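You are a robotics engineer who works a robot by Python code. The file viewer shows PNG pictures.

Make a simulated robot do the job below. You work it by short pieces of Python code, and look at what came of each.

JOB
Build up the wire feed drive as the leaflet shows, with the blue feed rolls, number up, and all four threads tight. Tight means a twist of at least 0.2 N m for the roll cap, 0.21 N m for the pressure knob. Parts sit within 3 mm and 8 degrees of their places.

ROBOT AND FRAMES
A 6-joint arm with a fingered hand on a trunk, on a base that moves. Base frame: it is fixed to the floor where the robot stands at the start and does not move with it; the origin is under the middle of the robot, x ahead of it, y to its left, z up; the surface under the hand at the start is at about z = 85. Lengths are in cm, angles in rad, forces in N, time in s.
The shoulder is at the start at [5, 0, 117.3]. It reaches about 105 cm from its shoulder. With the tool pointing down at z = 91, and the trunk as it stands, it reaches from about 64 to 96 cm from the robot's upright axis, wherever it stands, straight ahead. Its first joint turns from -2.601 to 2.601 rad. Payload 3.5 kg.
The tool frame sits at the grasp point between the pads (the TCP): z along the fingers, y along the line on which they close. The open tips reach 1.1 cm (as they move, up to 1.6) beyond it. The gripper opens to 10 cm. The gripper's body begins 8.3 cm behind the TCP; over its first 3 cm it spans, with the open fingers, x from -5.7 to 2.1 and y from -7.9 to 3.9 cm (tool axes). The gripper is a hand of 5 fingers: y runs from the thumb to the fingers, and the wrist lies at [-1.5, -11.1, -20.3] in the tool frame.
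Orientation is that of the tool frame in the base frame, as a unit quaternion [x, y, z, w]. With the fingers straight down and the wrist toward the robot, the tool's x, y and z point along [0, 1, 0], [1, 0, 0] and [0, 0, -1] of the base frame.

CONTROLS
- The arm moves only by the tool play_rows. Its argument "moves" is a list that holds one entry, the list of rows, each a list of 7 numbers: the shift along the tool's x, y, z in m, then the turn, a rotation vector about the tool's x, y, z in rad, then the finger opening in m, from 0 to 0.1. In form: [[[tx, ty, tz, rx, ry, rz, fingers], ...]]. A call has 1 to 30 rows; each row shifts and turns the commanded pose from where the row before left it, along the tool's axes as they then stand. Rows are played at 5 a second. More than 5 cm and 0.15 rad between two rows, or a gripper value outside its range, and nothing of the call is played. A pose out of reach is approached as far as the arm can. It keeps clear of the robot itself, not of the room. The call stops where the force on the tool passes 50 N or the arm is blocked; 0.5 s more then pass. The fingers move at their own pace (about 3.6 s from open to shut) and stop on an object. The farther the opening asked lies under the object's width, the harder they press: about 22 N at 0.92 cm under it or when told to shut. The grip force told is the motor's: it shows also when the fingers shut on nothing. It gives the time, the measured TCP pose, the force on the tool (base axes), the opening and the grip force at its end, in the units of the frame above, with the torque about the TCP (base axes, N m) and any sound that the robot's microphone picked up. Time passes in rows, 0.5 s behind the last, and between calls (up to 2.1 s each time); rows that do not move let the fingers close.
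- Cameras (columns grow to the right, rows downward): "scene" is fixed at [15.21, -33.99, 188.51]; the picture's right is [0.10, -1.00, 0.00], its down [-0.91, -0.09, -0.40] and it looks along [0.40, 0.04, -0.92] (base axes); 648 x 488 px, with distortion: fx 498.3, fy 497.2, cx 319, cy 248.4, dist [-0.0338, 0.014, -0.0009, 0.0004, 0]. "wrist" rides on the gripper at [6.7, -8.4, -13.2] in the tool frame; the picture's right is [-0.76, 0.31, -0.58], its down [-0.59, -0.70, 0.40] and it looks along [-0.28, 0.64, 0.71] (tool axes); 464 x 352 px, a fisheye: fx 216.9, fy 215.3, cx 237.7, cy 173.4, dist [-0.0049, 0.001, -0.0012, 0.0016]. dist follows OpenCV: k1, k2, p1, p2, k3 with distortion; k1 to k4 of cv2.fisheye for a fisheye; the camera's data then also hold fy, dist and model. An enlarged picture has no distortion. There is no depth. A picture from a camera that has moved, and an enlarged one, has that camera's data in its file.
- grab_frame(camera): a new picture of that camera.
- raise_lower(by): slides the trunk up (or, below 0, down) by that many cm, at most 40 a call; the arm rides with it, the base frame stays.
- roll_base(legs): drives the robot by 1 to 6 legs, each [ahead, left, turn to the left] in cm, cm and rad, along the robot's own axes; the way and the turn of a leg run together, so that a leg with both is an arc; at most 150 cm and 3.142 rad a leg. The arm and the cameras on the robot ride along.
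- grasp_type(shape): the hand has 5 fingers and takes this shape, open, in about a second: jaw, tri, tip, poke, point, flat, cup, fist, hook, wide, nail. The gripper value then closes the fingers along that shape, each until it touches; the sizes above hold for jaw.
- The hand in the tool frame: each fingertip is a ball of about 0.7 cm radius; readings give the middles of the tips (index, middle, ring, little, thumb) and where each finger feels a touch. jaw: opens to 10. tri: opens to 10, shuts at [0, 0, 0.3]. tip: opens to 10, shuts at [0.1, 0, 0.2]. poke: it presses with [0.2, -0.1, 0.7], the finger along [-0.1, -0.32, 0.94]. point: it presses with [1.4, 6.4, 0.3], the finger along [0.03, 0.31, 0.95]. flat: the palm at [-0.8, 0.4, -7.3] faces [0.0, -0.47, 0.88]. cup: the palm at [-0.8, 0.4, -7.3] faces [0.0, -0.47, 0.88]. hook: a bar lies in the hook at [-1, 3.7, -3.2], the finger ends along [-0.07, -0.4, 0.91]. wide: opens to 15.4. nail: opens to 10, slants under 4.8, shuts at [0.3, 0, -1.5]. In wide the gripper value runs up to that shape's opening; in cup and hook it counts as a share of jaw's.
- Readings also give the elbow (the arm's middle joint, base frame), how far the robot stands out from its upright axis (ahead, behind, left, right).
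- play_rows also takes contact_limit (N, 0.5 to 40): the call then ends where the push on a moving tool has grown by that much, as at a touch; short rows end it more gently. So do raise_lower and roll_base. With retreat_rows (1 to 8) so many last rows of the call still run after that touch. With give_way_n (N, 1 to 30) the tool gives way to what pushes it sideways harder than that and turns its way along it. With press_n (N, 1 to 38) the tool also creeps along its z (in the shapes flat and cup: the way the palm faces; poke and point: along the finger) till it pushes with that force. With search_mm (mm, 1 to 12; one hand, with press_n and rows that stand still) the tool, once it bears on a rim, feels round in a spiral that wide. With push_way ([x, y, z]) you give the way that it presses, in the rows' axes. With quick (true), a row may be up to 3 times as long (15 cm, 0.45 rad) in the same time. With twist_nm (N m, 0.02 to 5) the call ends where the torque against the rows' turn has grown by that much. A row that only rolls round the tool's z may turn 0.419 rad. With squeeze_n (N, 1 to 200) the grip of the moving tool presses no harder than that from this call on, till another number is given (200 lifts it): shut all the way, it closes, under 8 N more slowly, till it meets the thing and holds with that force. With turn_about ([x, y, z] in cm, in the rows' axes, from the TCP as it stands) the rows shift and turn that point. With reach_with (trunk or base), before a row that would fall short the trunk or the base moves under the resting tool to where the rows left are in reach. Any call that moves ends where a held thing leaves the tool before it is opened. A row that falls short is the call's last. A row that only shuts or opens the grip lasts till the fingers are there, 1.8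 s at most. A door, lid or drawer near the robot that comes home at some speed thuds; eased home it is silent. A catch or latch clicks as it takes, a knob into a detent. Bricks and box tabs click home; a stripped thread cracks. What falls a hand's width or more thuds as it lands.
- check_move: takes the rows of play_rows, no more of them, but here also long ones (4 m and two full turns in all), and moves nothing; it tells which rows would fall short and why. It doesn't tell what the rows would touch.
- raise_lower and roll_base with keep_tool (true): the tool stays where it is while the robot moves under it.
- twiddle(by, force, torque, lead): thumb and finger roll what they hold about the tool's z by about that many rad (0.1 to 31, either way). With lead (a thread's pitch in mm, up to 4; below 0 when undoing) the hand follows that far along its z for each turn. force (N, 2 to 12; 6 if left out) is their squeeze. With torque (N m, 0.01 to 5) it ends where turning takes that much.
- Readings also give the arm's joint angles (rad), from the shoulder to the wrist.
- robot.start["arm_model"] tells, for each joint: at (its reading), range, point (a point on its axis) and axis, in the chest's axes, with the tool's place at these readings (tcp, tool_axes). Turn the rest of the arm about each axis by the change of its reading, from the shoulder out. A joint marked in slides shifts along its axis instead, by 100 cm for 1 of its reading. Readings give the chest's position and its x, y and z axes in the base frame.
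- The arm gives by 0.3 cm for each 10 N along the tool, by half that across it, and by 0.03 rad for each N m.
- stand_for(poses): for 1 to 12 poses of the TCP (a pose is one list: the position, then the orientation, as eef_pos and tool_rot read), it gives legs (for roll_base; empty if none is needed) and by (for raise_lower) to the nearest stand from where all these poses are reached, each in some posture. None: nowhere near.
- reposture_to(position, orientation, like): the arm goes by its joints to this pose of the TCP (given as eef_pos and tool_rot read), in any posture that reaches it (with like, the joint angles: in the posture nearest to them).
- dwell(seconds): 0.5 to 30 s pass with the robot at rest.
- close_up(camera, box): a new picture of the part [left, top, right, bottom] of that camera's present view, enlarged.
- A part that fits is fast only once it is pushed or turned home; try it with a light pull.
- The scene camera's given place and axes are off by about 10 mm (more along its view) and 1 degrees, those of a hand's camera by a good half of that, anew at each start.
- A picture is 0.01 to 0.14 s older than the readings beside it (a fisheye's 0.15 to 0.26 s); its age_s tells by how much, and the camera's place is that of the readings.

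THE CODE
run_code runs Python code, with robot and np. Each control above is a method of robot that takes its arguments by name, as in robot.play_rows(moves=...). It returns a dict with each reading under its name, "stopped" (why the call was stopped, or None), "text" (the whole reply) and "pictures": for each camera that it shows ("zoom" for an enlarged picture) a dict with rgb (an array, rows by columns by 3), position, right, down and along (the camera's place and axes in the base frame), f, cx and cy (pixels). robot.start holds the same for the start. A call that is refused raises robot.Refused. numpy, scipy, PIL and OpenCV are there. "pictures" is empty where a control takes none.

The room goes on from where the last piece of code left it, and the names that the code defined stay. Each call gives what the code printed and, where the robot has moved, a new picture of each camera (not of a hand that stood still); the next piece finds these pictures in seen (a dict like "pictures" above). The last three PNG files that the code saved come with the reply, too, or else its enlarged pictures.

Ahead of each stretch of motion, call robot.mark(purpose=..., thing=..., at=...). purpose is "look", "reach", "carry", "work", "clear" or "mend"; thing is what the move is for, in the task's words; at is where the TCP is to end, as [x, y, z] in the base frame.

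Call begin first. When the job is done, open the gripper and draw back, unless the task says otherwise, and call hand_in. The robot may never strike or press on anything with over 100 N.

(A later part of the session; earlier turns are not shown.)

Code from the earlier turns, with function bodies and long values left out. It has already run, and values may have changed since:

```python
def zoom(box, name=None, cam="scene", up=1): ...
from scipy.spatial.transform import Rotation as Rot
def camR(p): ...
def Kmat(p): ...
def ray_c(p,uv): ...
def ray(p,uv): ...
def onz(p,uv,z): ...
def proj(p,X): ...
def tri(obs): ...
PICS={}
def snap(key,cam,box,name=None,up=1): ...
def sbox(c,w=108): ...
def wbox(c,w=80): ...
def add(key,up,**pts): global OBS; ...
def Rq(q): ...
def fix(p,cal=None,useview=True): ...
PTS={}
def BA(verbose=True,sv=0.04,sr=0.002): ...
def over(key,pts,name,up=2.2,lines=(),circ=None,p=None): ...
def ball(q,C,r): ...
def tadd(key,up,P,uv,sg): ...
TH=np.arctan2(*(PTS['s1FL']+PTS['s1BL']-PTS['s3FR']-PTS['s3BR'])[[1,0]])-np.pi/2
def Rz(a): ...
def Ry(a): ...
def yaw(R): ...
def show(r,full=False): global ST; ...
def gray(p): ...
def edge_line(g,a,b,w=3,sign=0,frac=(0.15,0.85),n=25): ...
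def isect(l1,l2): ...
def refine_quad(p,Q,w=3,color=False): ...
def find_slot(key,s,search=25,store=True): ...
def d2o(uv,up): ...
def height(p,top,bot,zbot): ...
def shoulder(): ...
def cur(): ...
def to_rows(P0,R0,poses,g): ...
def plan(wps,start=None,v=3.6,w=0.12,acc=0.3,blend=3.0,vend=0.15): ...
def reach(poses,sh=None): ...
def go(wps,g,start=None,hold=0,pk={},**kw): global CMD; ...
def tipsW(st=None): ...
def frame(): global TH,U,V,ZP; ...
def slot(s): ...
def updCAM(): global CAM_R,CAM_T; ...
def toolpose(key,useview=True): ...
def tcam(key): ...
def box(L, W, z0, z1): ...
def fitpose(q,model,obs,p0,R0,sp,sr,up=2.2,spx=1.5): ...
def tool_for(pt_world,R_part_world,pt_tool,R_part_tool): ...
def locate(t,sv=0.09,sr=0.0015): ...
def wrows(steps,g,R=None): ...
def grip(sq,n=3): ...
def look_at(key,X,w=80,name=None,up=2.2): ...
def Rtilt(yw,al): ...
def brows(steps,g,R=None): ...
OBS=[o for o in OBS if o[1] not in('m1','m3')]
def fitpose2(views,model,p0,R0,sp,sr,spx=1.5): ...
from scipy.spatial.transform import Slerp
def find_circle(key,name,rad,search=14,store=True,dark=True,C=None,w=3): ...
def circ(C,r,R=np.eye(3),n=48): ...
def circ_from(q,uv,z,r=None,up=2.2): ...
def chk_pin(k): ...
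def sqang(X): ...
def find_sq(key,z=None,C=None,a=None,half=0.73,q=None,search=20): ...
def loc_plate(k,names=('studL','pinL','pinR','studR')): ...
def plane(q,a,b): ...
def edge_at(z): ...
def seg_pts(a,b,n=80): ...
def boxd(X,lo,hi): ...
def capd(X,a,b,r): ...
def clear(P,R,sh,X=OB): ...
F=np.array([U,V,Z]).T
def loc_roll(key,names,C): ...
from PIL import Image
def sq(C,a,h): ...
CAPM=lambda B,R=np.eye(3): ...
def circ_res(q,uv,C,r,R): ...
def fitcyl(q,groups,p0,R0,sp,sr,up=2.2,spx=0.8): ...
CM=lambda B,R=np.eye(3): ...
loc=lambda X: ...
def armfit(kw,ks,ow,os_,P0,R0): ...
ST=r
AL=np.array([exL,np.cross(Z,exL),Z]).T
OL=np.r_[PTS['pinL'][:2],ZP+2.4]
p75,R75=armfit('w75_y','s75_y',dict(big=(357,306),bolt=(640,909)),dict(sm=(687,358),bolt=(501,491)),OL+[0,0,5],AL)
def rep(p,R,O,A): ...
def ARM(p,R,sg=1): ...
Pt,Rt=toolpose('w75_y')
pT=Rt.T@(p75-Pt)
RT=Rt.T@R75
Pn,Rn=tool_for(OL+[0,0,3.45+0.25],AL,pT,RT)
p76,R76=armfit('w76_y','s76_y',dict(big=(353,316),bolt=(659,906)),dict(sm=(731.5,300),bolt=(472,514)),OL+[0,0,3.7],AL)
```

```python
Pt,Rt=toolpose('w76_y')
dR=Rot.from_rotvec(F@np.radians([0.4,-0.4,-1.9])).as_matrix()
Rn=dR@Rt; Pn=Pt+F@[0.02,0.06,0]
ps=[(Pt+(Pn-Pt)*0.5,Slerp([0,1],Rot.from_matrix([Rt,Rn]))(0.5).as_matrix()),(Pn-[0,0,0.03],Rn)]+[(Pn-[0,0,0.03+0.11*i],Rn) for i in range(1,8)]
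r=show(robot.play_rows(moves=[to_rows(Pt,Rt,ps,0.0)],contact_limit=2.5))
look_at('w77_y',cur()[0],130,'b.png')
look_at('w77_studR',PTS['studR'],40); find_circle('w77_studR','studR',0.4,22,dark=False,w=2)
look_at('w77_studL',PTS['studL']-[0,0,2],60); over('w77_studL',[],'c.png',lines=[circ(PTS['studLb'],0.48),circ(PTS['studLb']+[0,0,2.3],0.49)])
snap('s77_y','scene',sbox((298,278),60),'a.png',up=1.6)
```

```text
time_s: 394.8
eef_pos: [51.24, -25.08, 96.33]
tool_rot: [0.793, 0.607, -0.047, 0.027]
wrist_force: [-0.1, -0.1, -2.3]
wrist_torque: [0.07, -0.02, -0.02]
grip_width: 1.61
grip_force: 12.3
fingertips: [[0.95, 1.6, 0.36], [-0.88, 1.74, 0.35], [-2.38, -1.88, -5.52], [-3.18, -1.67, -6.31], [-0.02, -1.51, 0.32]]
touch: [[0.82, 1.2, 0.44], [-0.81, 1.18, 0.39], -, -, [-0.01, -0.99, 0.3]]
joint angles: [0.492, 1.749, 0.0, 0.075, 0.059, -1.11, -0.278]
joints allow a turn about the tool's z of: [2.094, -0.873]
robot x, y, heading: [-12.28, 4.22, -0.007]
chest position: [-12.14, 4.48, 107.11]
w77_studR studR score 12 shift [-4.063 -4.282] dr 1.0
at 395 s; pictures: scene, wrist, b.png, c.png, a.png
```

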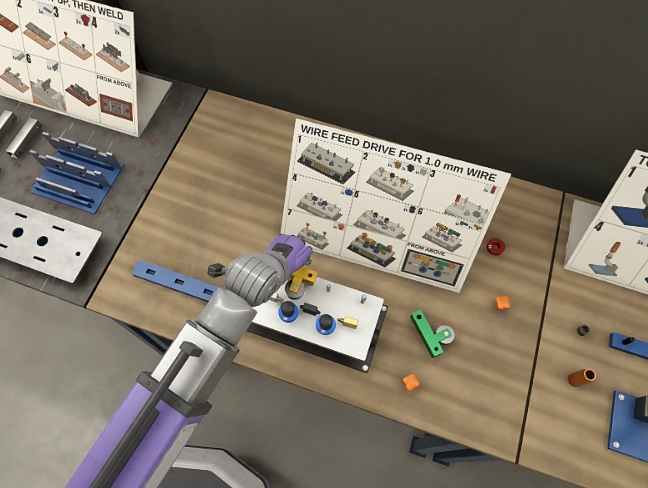

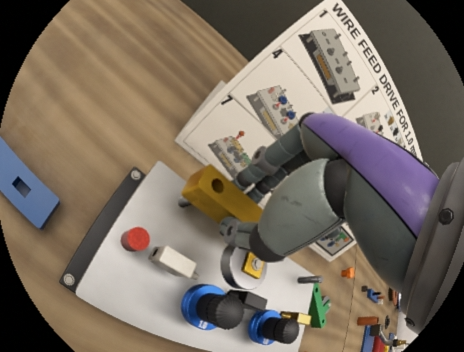

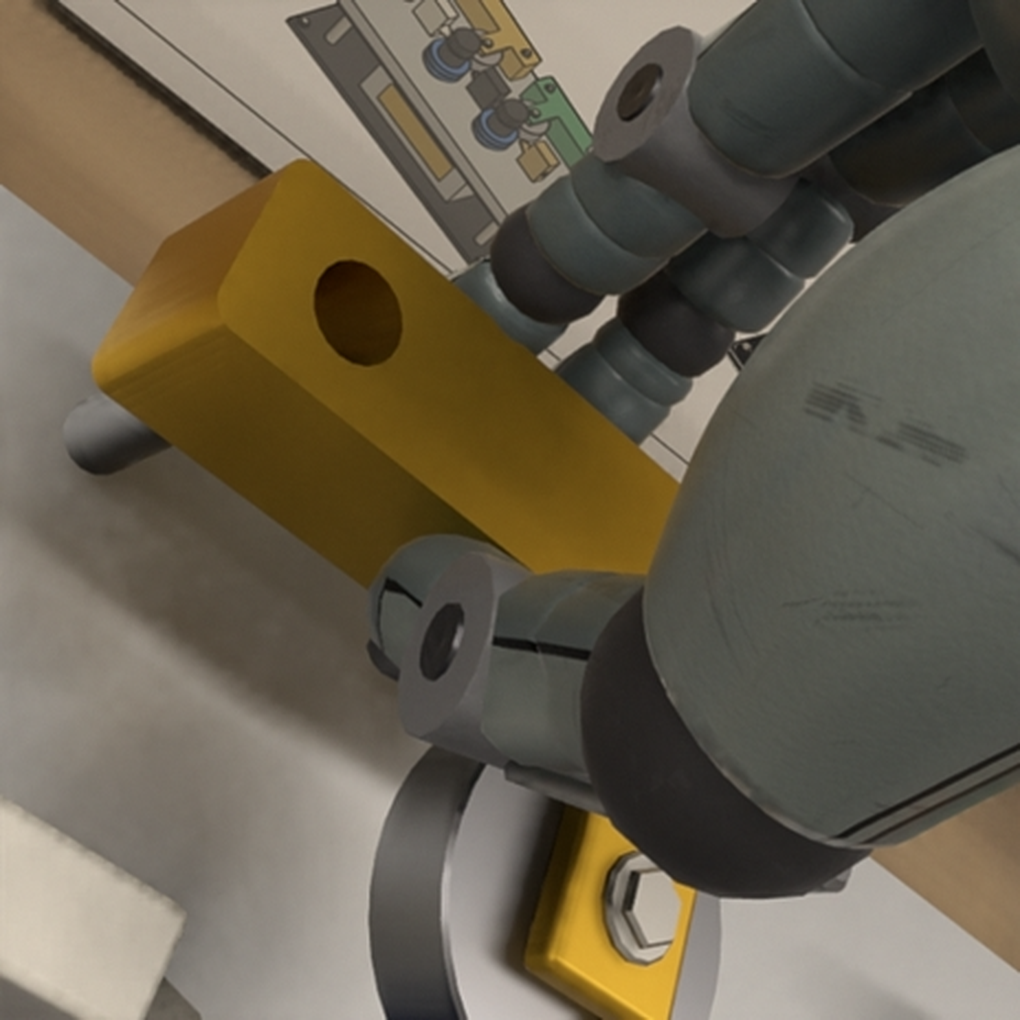

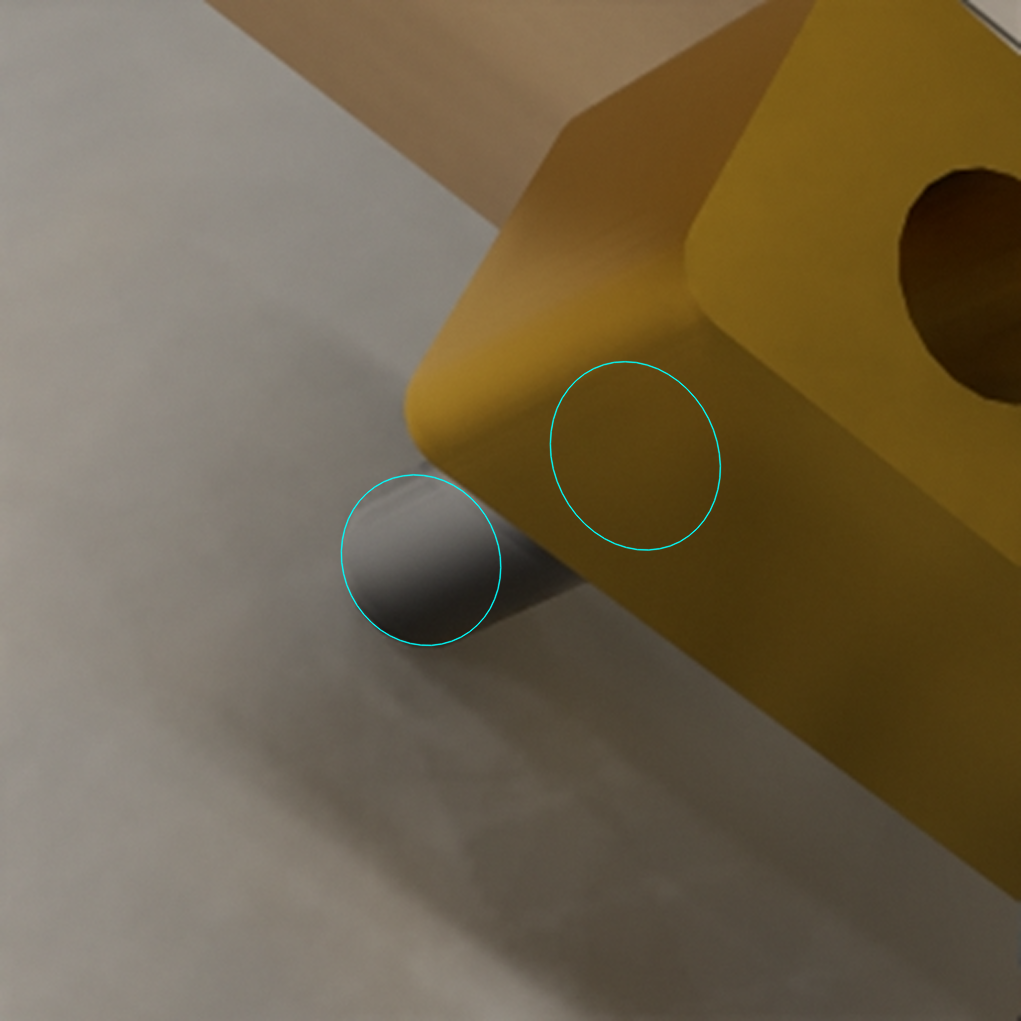

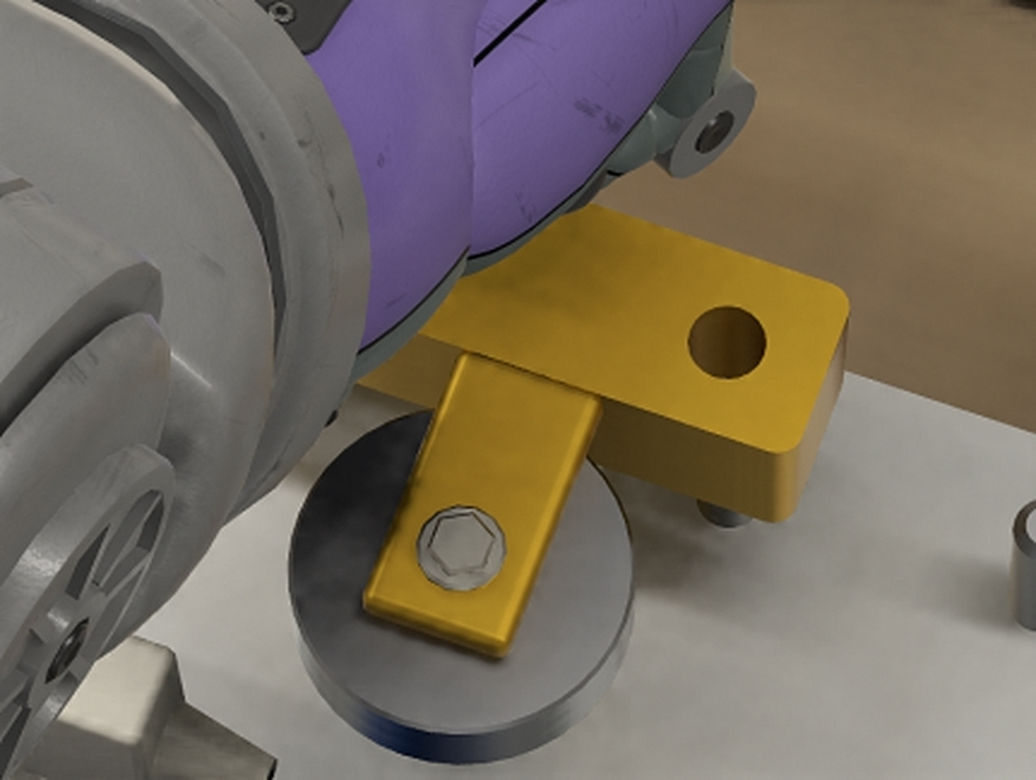

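```python
add('w77_studL',2.2,studLb=(421,560)); locate(ST['time_s'])
p77,R77=armfit('w77_y','s77_y',dict(big=(358,312),bolt=(655,907)),dict(sm=(727,343),bolt=(461,543)),OL+[0,0,2.9],AL)
rep(p77,R77,OL,AL)
e=F.T@(p77+R77@[0,0,-2.4]-OL+[0,0,2.4])
if np.abs(e[:2]).max()<0.09:
    h=e[2]
    steps=[[0,0,-0.12]]*5+[[0,0,-0.25]]*int((h-0.6-0.25)/0.25); rem=h-sum(-s[2] for s in steps)+0.12
    steps+=[[0,0,-rem/5]]*5
    z0=cur()[0][2]
    r=show(robot.play_rows(moves=[wrows(steps,0.0)],contact_limit=4.0)); print('went',z0-cur()[0][2],h)
    look_at('w78_y',cur()[0],130); over('w78_y',[],'b.png',lines=ARM(OL,AL))
    snap('s78_y','scene',sbox((298,282),60)); over('s78_y',[],'a.png',up=1.6,lines=ARM(OL,AL))
```

```text
view 394.8 [-0.03   0.024  0.068 -0.    -0.    -0.001] cost 0.7 2
fit px [ 0.3  0.5 -0.  -0.4 -0.  -0.  -0.2  0.1] d [ 0.038 -0.051 -0.092  0.024  0.024  0.002]
grip pt in part [ 4.79 -0.06 -0.77] x axis z 1.0 deg, y axis z 1.7 deg lowest 94.34
sm bottom [-0.022  0.002  2.809] big bottom [-0.033 -0.009  2.938] rot deg [0.98 1.7  0.1 ]
time_s: 397.2
eef_pos: [51.07, -24.99, 95.51]
tool_rot: [0.793, 0.607, -0.045, 0.028]
wrist_force: [1.5, -1.4, -2.2]
wrist_torque: [0.0, -0.05, 0.02]
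grip_width: 1.6
grip_force: 11.8
fingertips: [[0.8, 1.7, 0.37], [-0.88, 1.74, 0.35], [-2.38, -1.88, -5.52], [-3.18, -1.67, -6.31], [-0.08, -1.55, 0.24]]
touch: [[0.77, 1.22, 0.43], [-0.92, 1.17, 0.44], -, -, [-0.12, -1.02, 0.29]]
joint angles: [0.492, 1.731, 0.0, 0.072, 0.061, -1.091, -0.278]
joints allow a turn about the tool's z of: [2.094, -0.873]
robot x, y, heading: [-12.28, 4.22, -0.007]
chest position: [-12.13, 4.46, 107.11]
stopped in row 9: the force on the tool changed by as much as was asked; the commanded pose now lies on the row's line, as far along as the tool got
went 0.8199999999999932 2.809166355302716
at 397 s; pictures: scene, wrist, b.png, a.png
```

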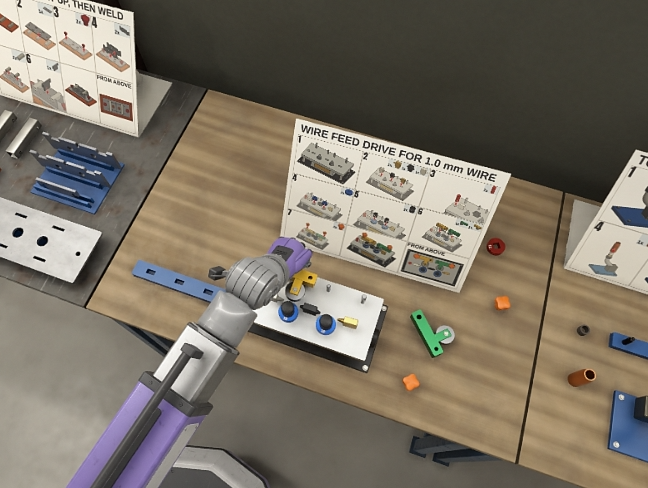

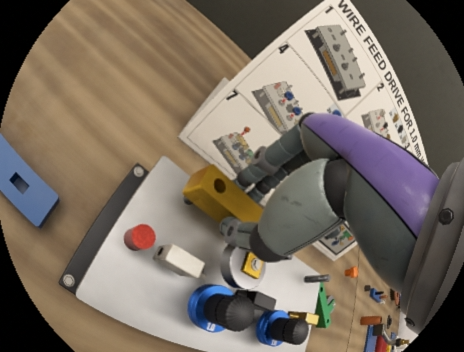

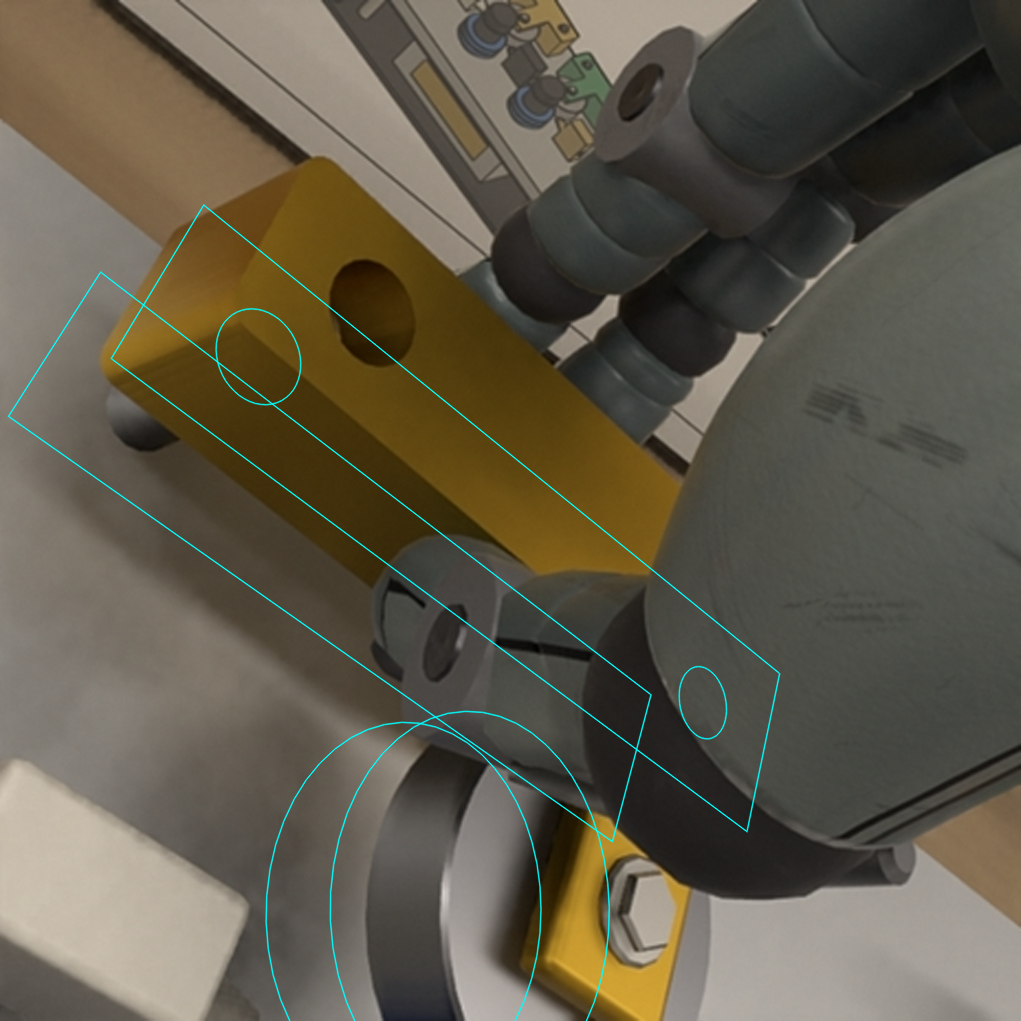

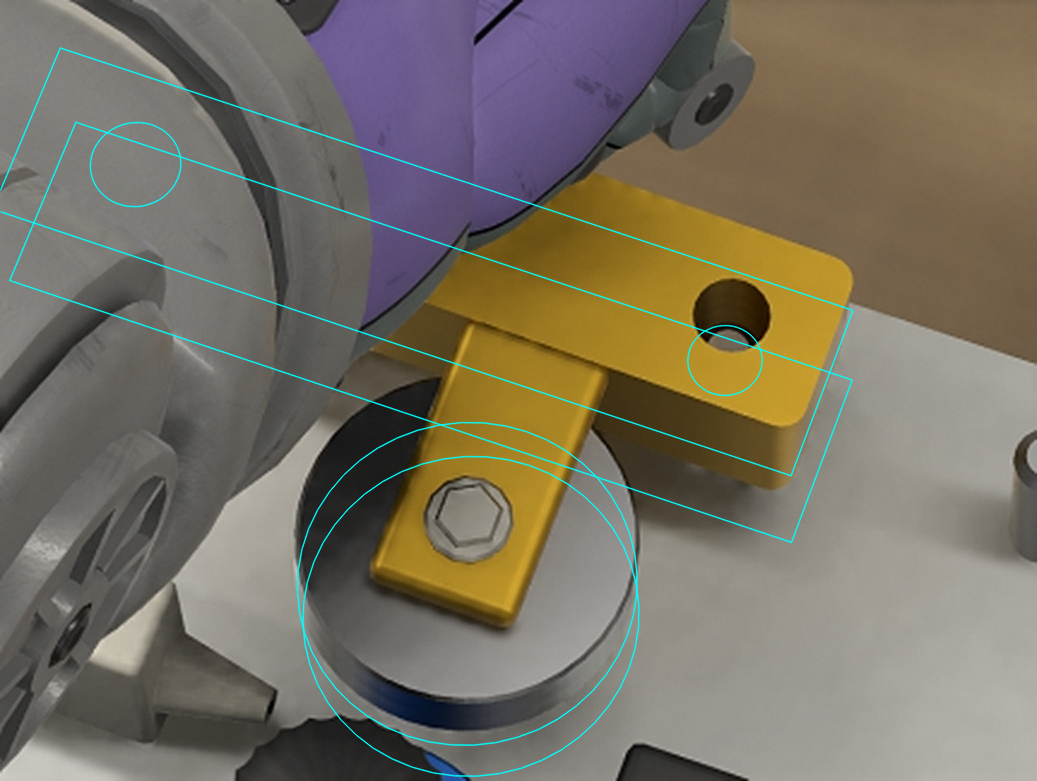

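```python
look_at('w78_studR',PTS['studR'],40); find_circle('w78_studR','studR',0.4,22,dark=False,w=2)
look_at('w78_pinR',PTS['pinR'],40); find_circle('w78_pinR','pinR',0.25,22,dark=False,w=2)
look_at('w78_studL',PTS['studL']-[0,0,2],60)
locate(ST['time_s'])
p78,R78=armfit('w78_y','s78_y',dict(big=(372,313),bolt=(654,910)),dict(sm=(731.5,315),bolt=(468,514)),OL+[0,0,2.0],AL)
rep(p78,R78,OL,AL)
over('w78_y',[],'b.png',lines=ARM(p78,R78)+[circ(PTS['studLb'],0.48)]); over('s78_y',[PTS['pinL']],'a.png',up=1.6,lines=ARM(p78,R78))
```

```text
w78_studR studR score 9 shift [-0.056  6.371] dr 1.0
w78_pinR pinR score 11 shift [-21.078  10.266] dr -0.3
view 397.2 [ 0.13  -0.187  0.043  0.001 -0.    -0.   ] cost 17.9 2
fit px [-0.3 -0.5 -0.7  1.9  0.  -0.   0.5 -1.4] d [-0.075 -0.104 -0.257  0.073  0.007  0.001]
grip pt in part [ 4.74 -0.14 -0.89] x axis z 3.9 deg, y axis z 1.4 deg lowest 93.21
sm bottom [-0.106  0.044  1.749] big bottom [-0.109  0.016  2.262] rot deg [3.92 1.44 0.07]
at 397 s; pictures: b.png, a.png
```

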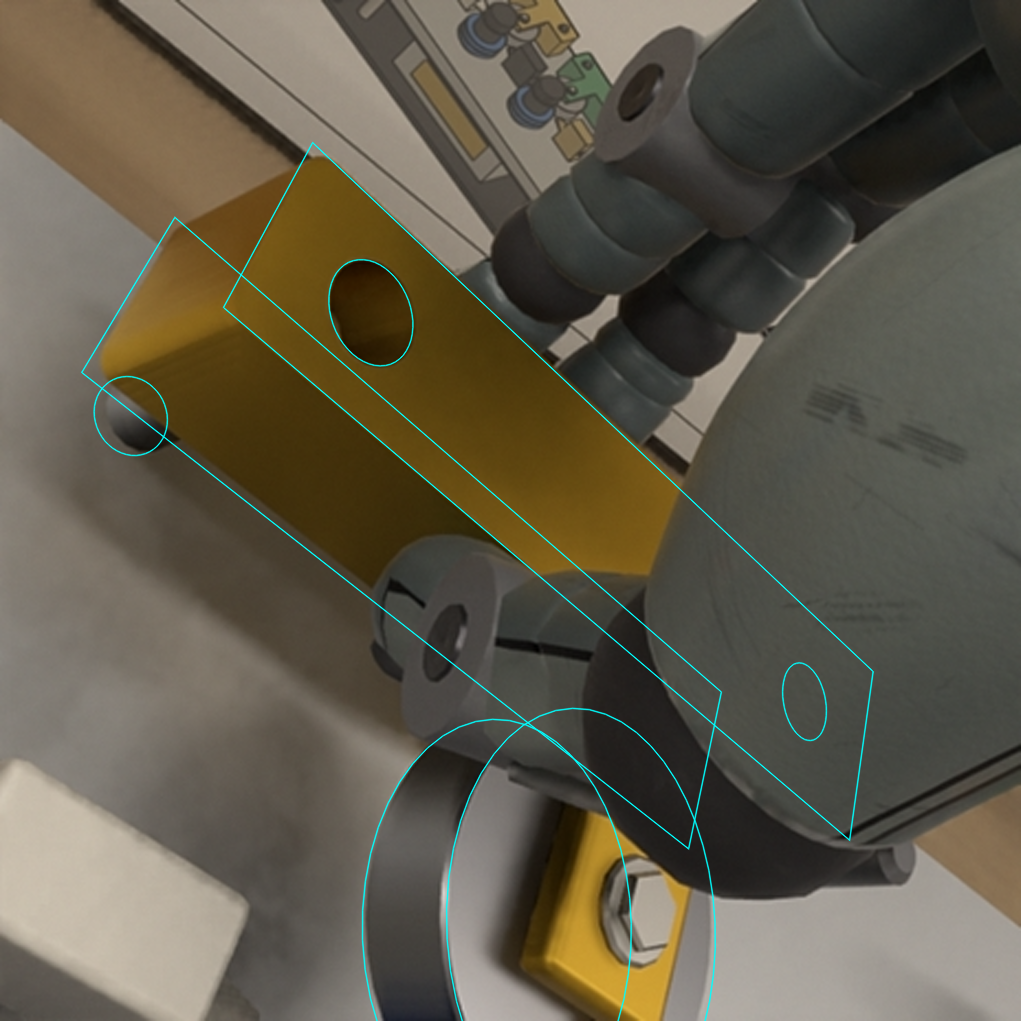

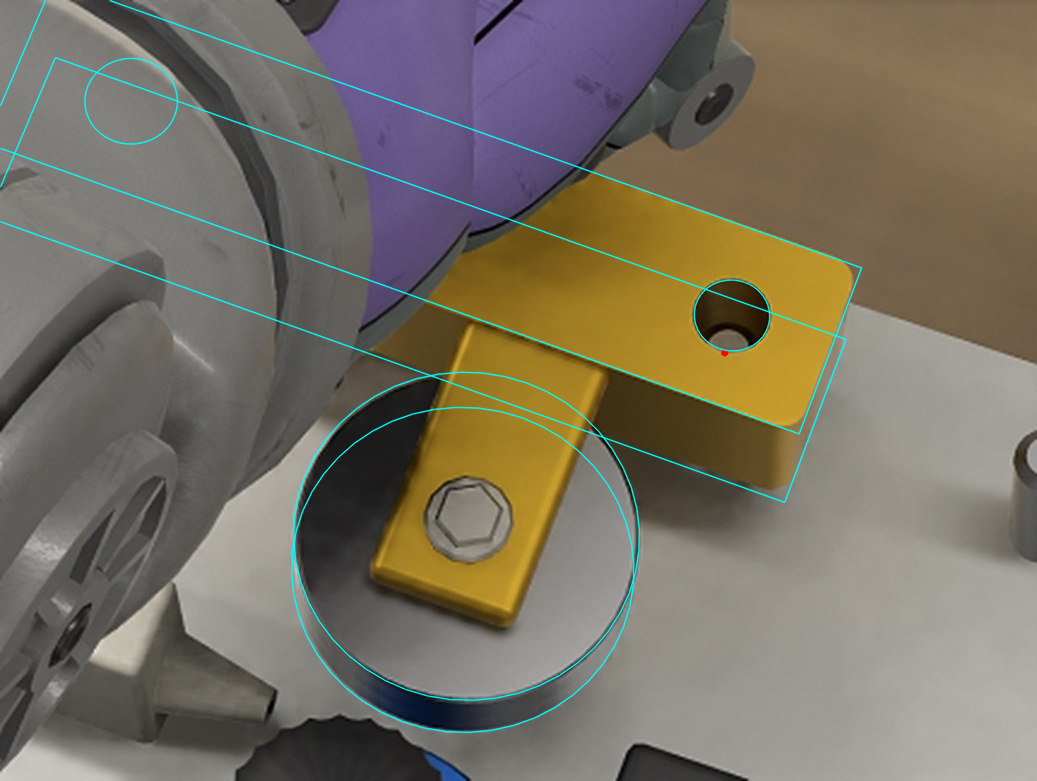

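```python
OBS=[o for o in OBS if o[0]!='w78_pinR']
add('w78_y',2.2,studLb=(143,411)); locate(ST['time_s'])
p78,R78=armfit('w78_y','s78_y',dict(big=(372,313),bolt=(654,910)),dict(sm=(731.5,315),bolt=(468,514)),OL+[0,0,2.0],AL)
rep(p78,R78,OL,AL)
Pt,Rt=toolpose('w78_y')
rv=F.T@Rot.from_matrix(AL@R78.T).as_rotvec(); rv=F@(rv*[1.0,0.5,0])
piv=p78+R78@[4.8,0,-1.6]
h=piv[2]-(ZP+0.8); print('h',h)
ps=[]
for f_,dz in((0.35,0.0),(0.7,0.05),(1,0.15)):
    D=Rot.from_rotvec(rv*f_).as_matrix(); ps.append((piv+D@(Pt-piv)+F@[0.07,-0.04,0]*f_-[0,0,dz],D@Rt))
n=int((h-0.15+0.12)/0.15+0.5)
ps+=[(ps[2][0]-[0,0,(h-0.15+0.12)*(i+1)/n],ps[2][1]) for i in range(n)]
z0=cur()[0][2]
r=show(robot.play_rows(moves=[to_rows(Pt,Rt,ps,0.0)],contact_limit=6.0)); print('went',z0-cur()[0][2],h)
look_at('w79_y',cur()[0],130); over('w79_y',[],'b.png',lines=ARM(OL,AL))
snap('s79_y','scene',sbox((298,282),60)); over('s79_y',[],'a.png',up=1.6,lines=ARM(OL,AL))
```

```text
view 397.2 [ 0.065 -0.077 -0.026 -0.     0.     0.001] cost 1.0 2
fit px [ 0.   0.   0.3 -0.6  0.  -0.  -0.2  0.6] d [-0.073 -0.104 -0.263  0.04  -0.004 -0.   ]
grip pt in part [ 4.85 -0.02 -0.82] x axis z 2.3 deg, y axis z 0.4 deg lowest 93.22
sm bottom [-0.06  -0.024  1.739] big bottom [-0.056 -0.04   2.038] rot deg [ 2.29  0.38 -0.02]
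h 1.9299108451225635
time_s: 400.8
eef_pos: [51.29, -24.98, 93.33]
tool_rot: [0.792, 0.607, -0.059, 0.039]
wrist_force: [0.7, 0.6, -2.3]
wrist_torque: [0.02, -0.03, -0.04]
grip_width: 1.6
grip_force: 12.2
fingertips: [[0.8, 1.57, 0.35], [-0.88, 1.74, 0.35], [-2.38, -1.88, -5.52], [-3.18, -1.67, -6.31], [0.02, -1.47, 0.26]]
touch: [[0.87, 1.21, 0.42], [-0.87, 1.2, 0.37], -, -, [-0.01, -1.04, 0.29]]
joint angles: [0.478, 1.695, 0.0, 0.068, 0.021, -1.044, -0.269]
joints allow a turn about the tool's z of: [2.269, -1.047]
robot x, y, heading: [-12.28, 4.22, -0.007]
chest position: [-12.14, 4.48, 107.11]
went 2.180000000000007 1.9299108451225635
at 401 s; pictures: scene, wrist, b.png, a.png
```

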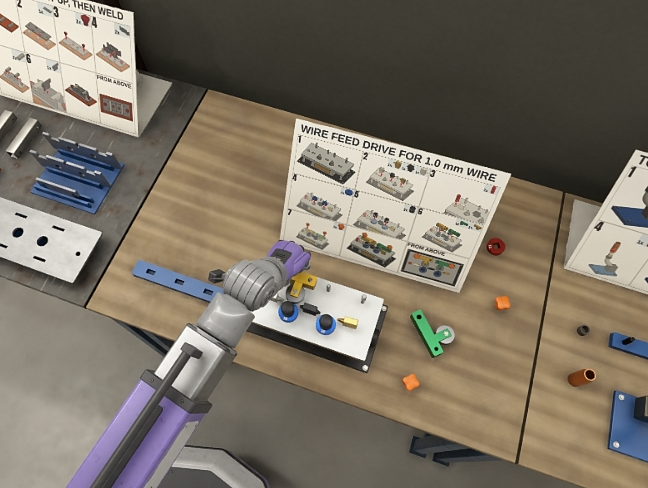

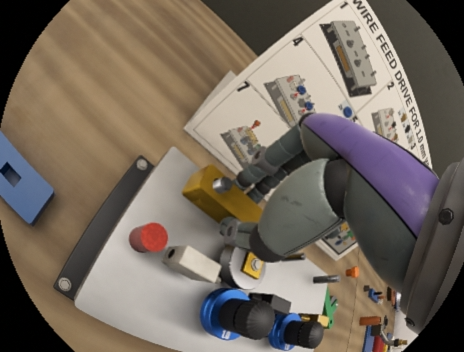

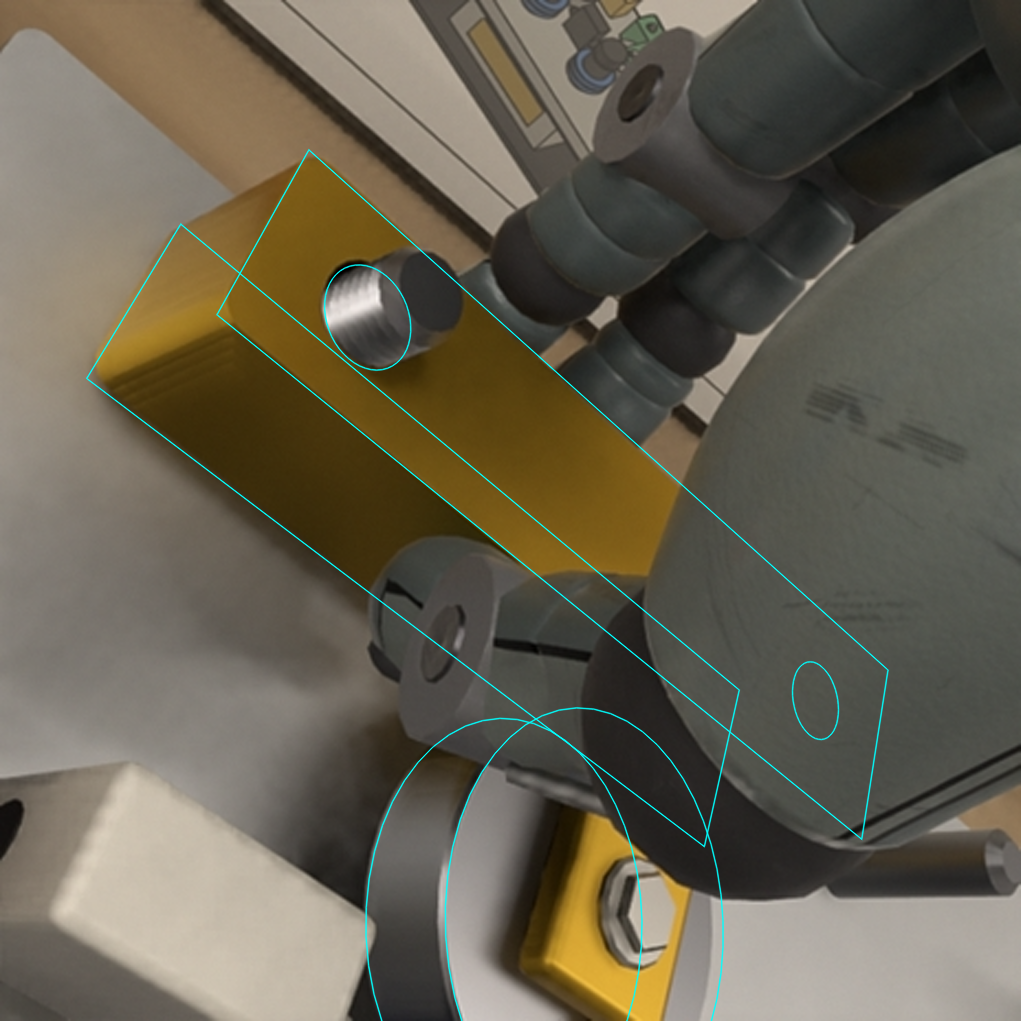

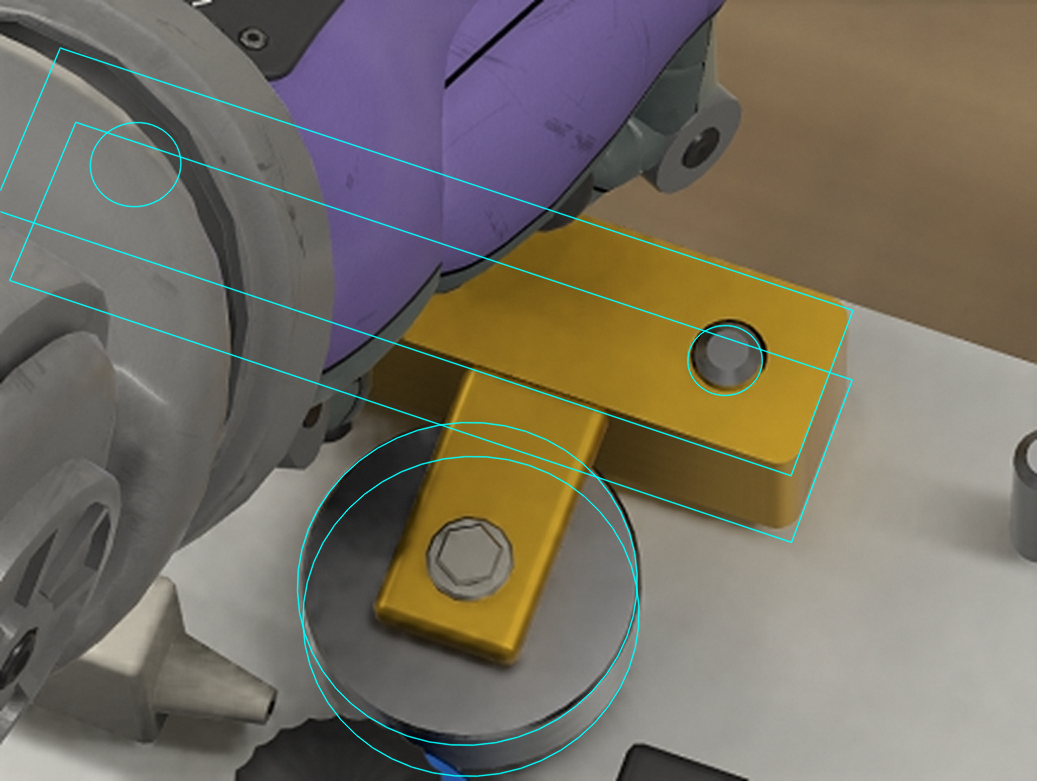

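```python
z0=cur()[0][2]
R=cur()[1]
r=show(robot.play_rows(moves=[[[0,0,0,0,0,0,0.0]]*4],press_n=4,push_way=[float(x) for x in R.T@[0,0,-1]])); print('went',z0-cur()[0][2])
snap('s80_y','scene',sbox((298,282),60)); over('s80_y',[],'a.png',up=1.6,lines=ARM(OL,AL))
snap('s80_k1','scene',sbox((411,382),30),'b.png',up=1.6)
snap('s80_k2','scene',sbox((502,303),30),'c.png',up=1.6)
snap('s80_g','scene',sbox((432,334),76))
```

```text
time_s: 401.8
eef_pos: [51.33, -25.02, 93.33]
tool_rot: [0.792, 0.607, -0.059, 0.039]
wrist_force: [-0.2, -0.8, 2.1]
mean force: [-0.29, 0.07, -0.04]
wrist_torque: [0.0, -0.01, -0.03]
grip_width: 1.6
grip_force: 12.2
fingertips: [[0.8, 1.57, 0.35], [-0.89, 1.62, 0.39], [-2.38, -1.88, -5.52], [-3.18, -1.67, -6.31], [0.02, -1.64, 0.34]]
touch: [[0.78, 1.06, 0.48], [-0.88, 1.19, 0.49], -, -, [0.0, -0.95, 0.32]]
joint angles: [0.478, 1.693, 0.0, 0.068, 0.021, -1.042, -0.269]
joints allow a turn about the tool's z of: [2.269, -1.047]
robot x, y, heading: [-12.28, 4.22, -0.007]
chest position: [-12.17, 4.49, 107.12]
went 0.0
at 402 s; pictures: scene, wrist, a.png, b.png, c.png
```

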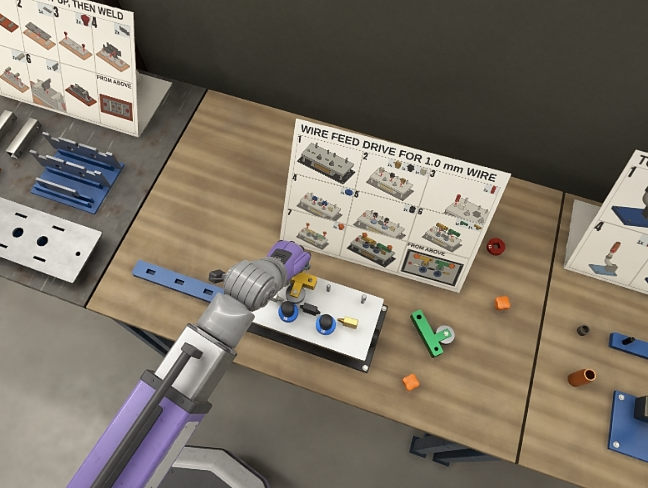

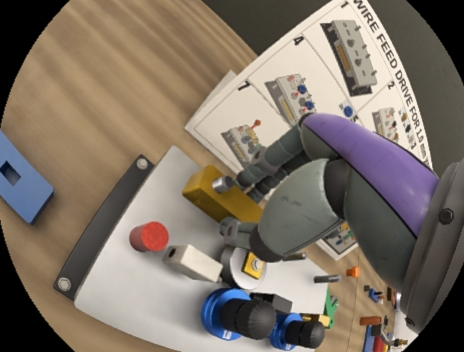

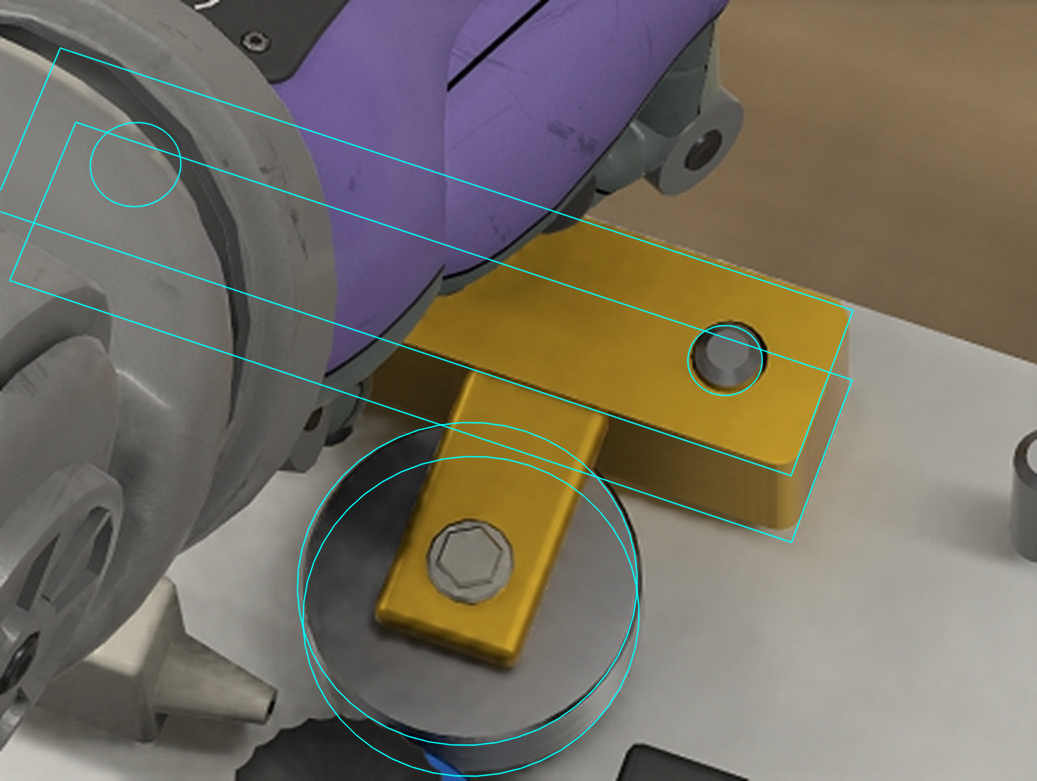

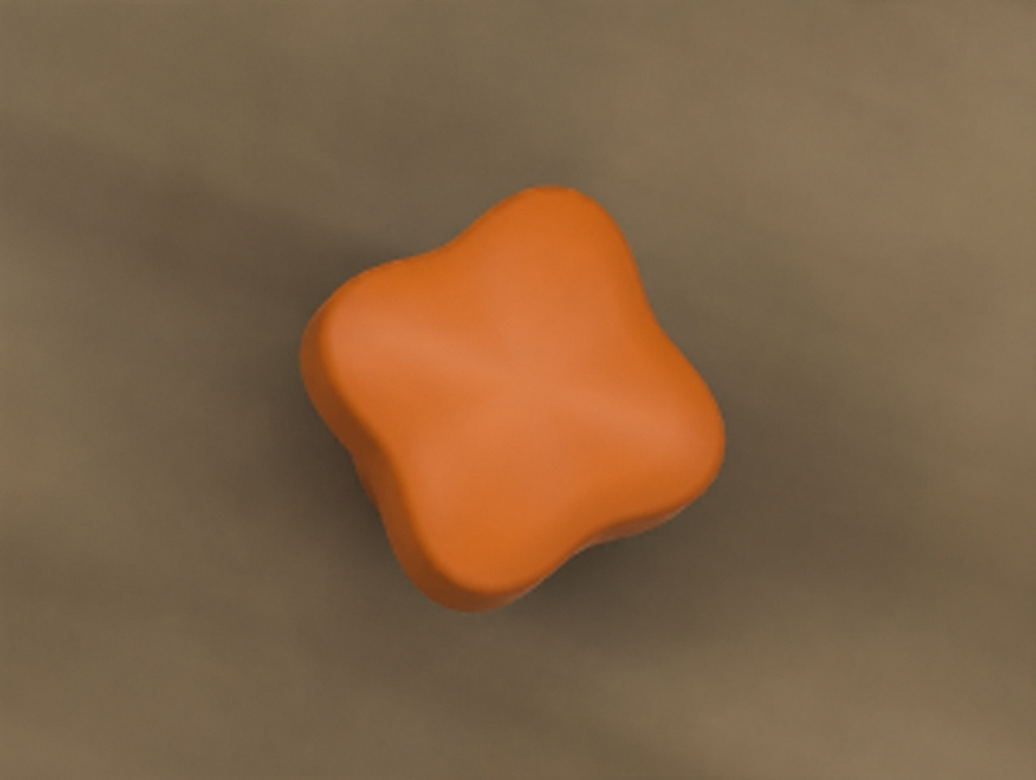

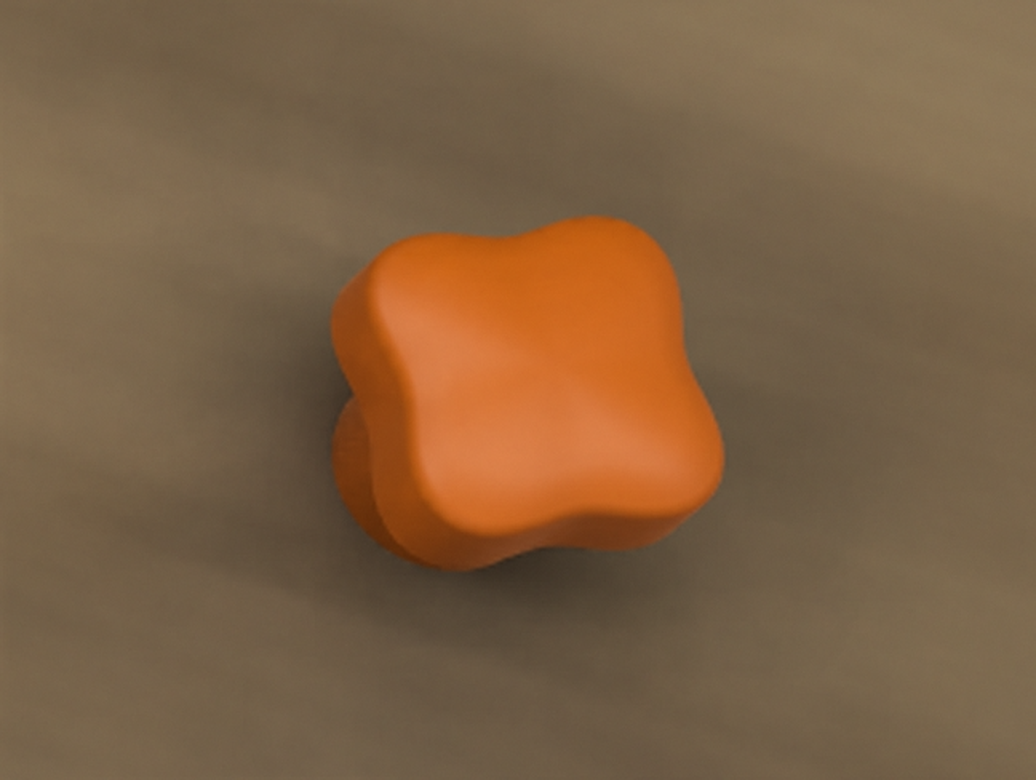

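```python
q1=fix(PICS['s80_k1']); q2=fix(PICS['s80_k2']); w1=fix(PICS['w63_k1'])
X,res=tri([(q1,d2o([(524,389)],1.6)),(w1,d2o([(576,468)],2.2))]); print(F.T@X,res)
zt=X[2]
def lobes(q,uv,up,z):
    L=onz(q,d2o(uv,up),z); c=L.mean(0); d=L-c; a=np.arctan2(d[:,1],d[:,0]); return c,np.linalg.norm(d,axis=1),np.degrees(np.angle(np.exp(4j*(a-TH)).sum())/4)
for q,lo,va in ((q1,[(557,186),(724,447),(487,592),(322,332)],[(455,241),(657,322),(592,538),(393,455)]),(q2,[(395,248),(648,236),(706,498),(455,519)],[(512,238),(686,360),(580,512),(411,392)])):
    c,r_,a=lobes(q,lo,1.6,zt); print('lobes',F.T@c,r_,a); c,r_,a=lobes(q,va,1.6,zt); print('valleys',F.T@c,r_,a)
p=PICS['w63_k2']; Image.fromarray(p['rgb']).resize((1020,1020),Image.LANCZOS).save('b.png')
p=PICS['s80_g']; Image.fromarray(p['rgb']).resize((1036,780),Image.LANCZOS).save('a.png')
look_at('w80_k2',F@[67,-55,86.5],30,'c.png')
```

```text
[ 44.258 -41.435  87.93 ] [0.039 0.039]
lobes [ 44.296 -41.432  87.93 ] [1.669 1.668 1.657 1.662] 4.368356995108077
valleys [ 44.301 -41.446  87.93 ] [1.27  1.242 1.267 1.225] 42.91370830067304
lobes [ 67.048 -55.762  87.93 ] [1.656 1.639 1.62  1.661] -21.889230804707065
valleys [ 67.032 -55.733  87.93 ] [1.255 1.239 1.239 1.22 ] 25.33135747912753
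at 402 s; pictures: b.png, a.png, c.png
```

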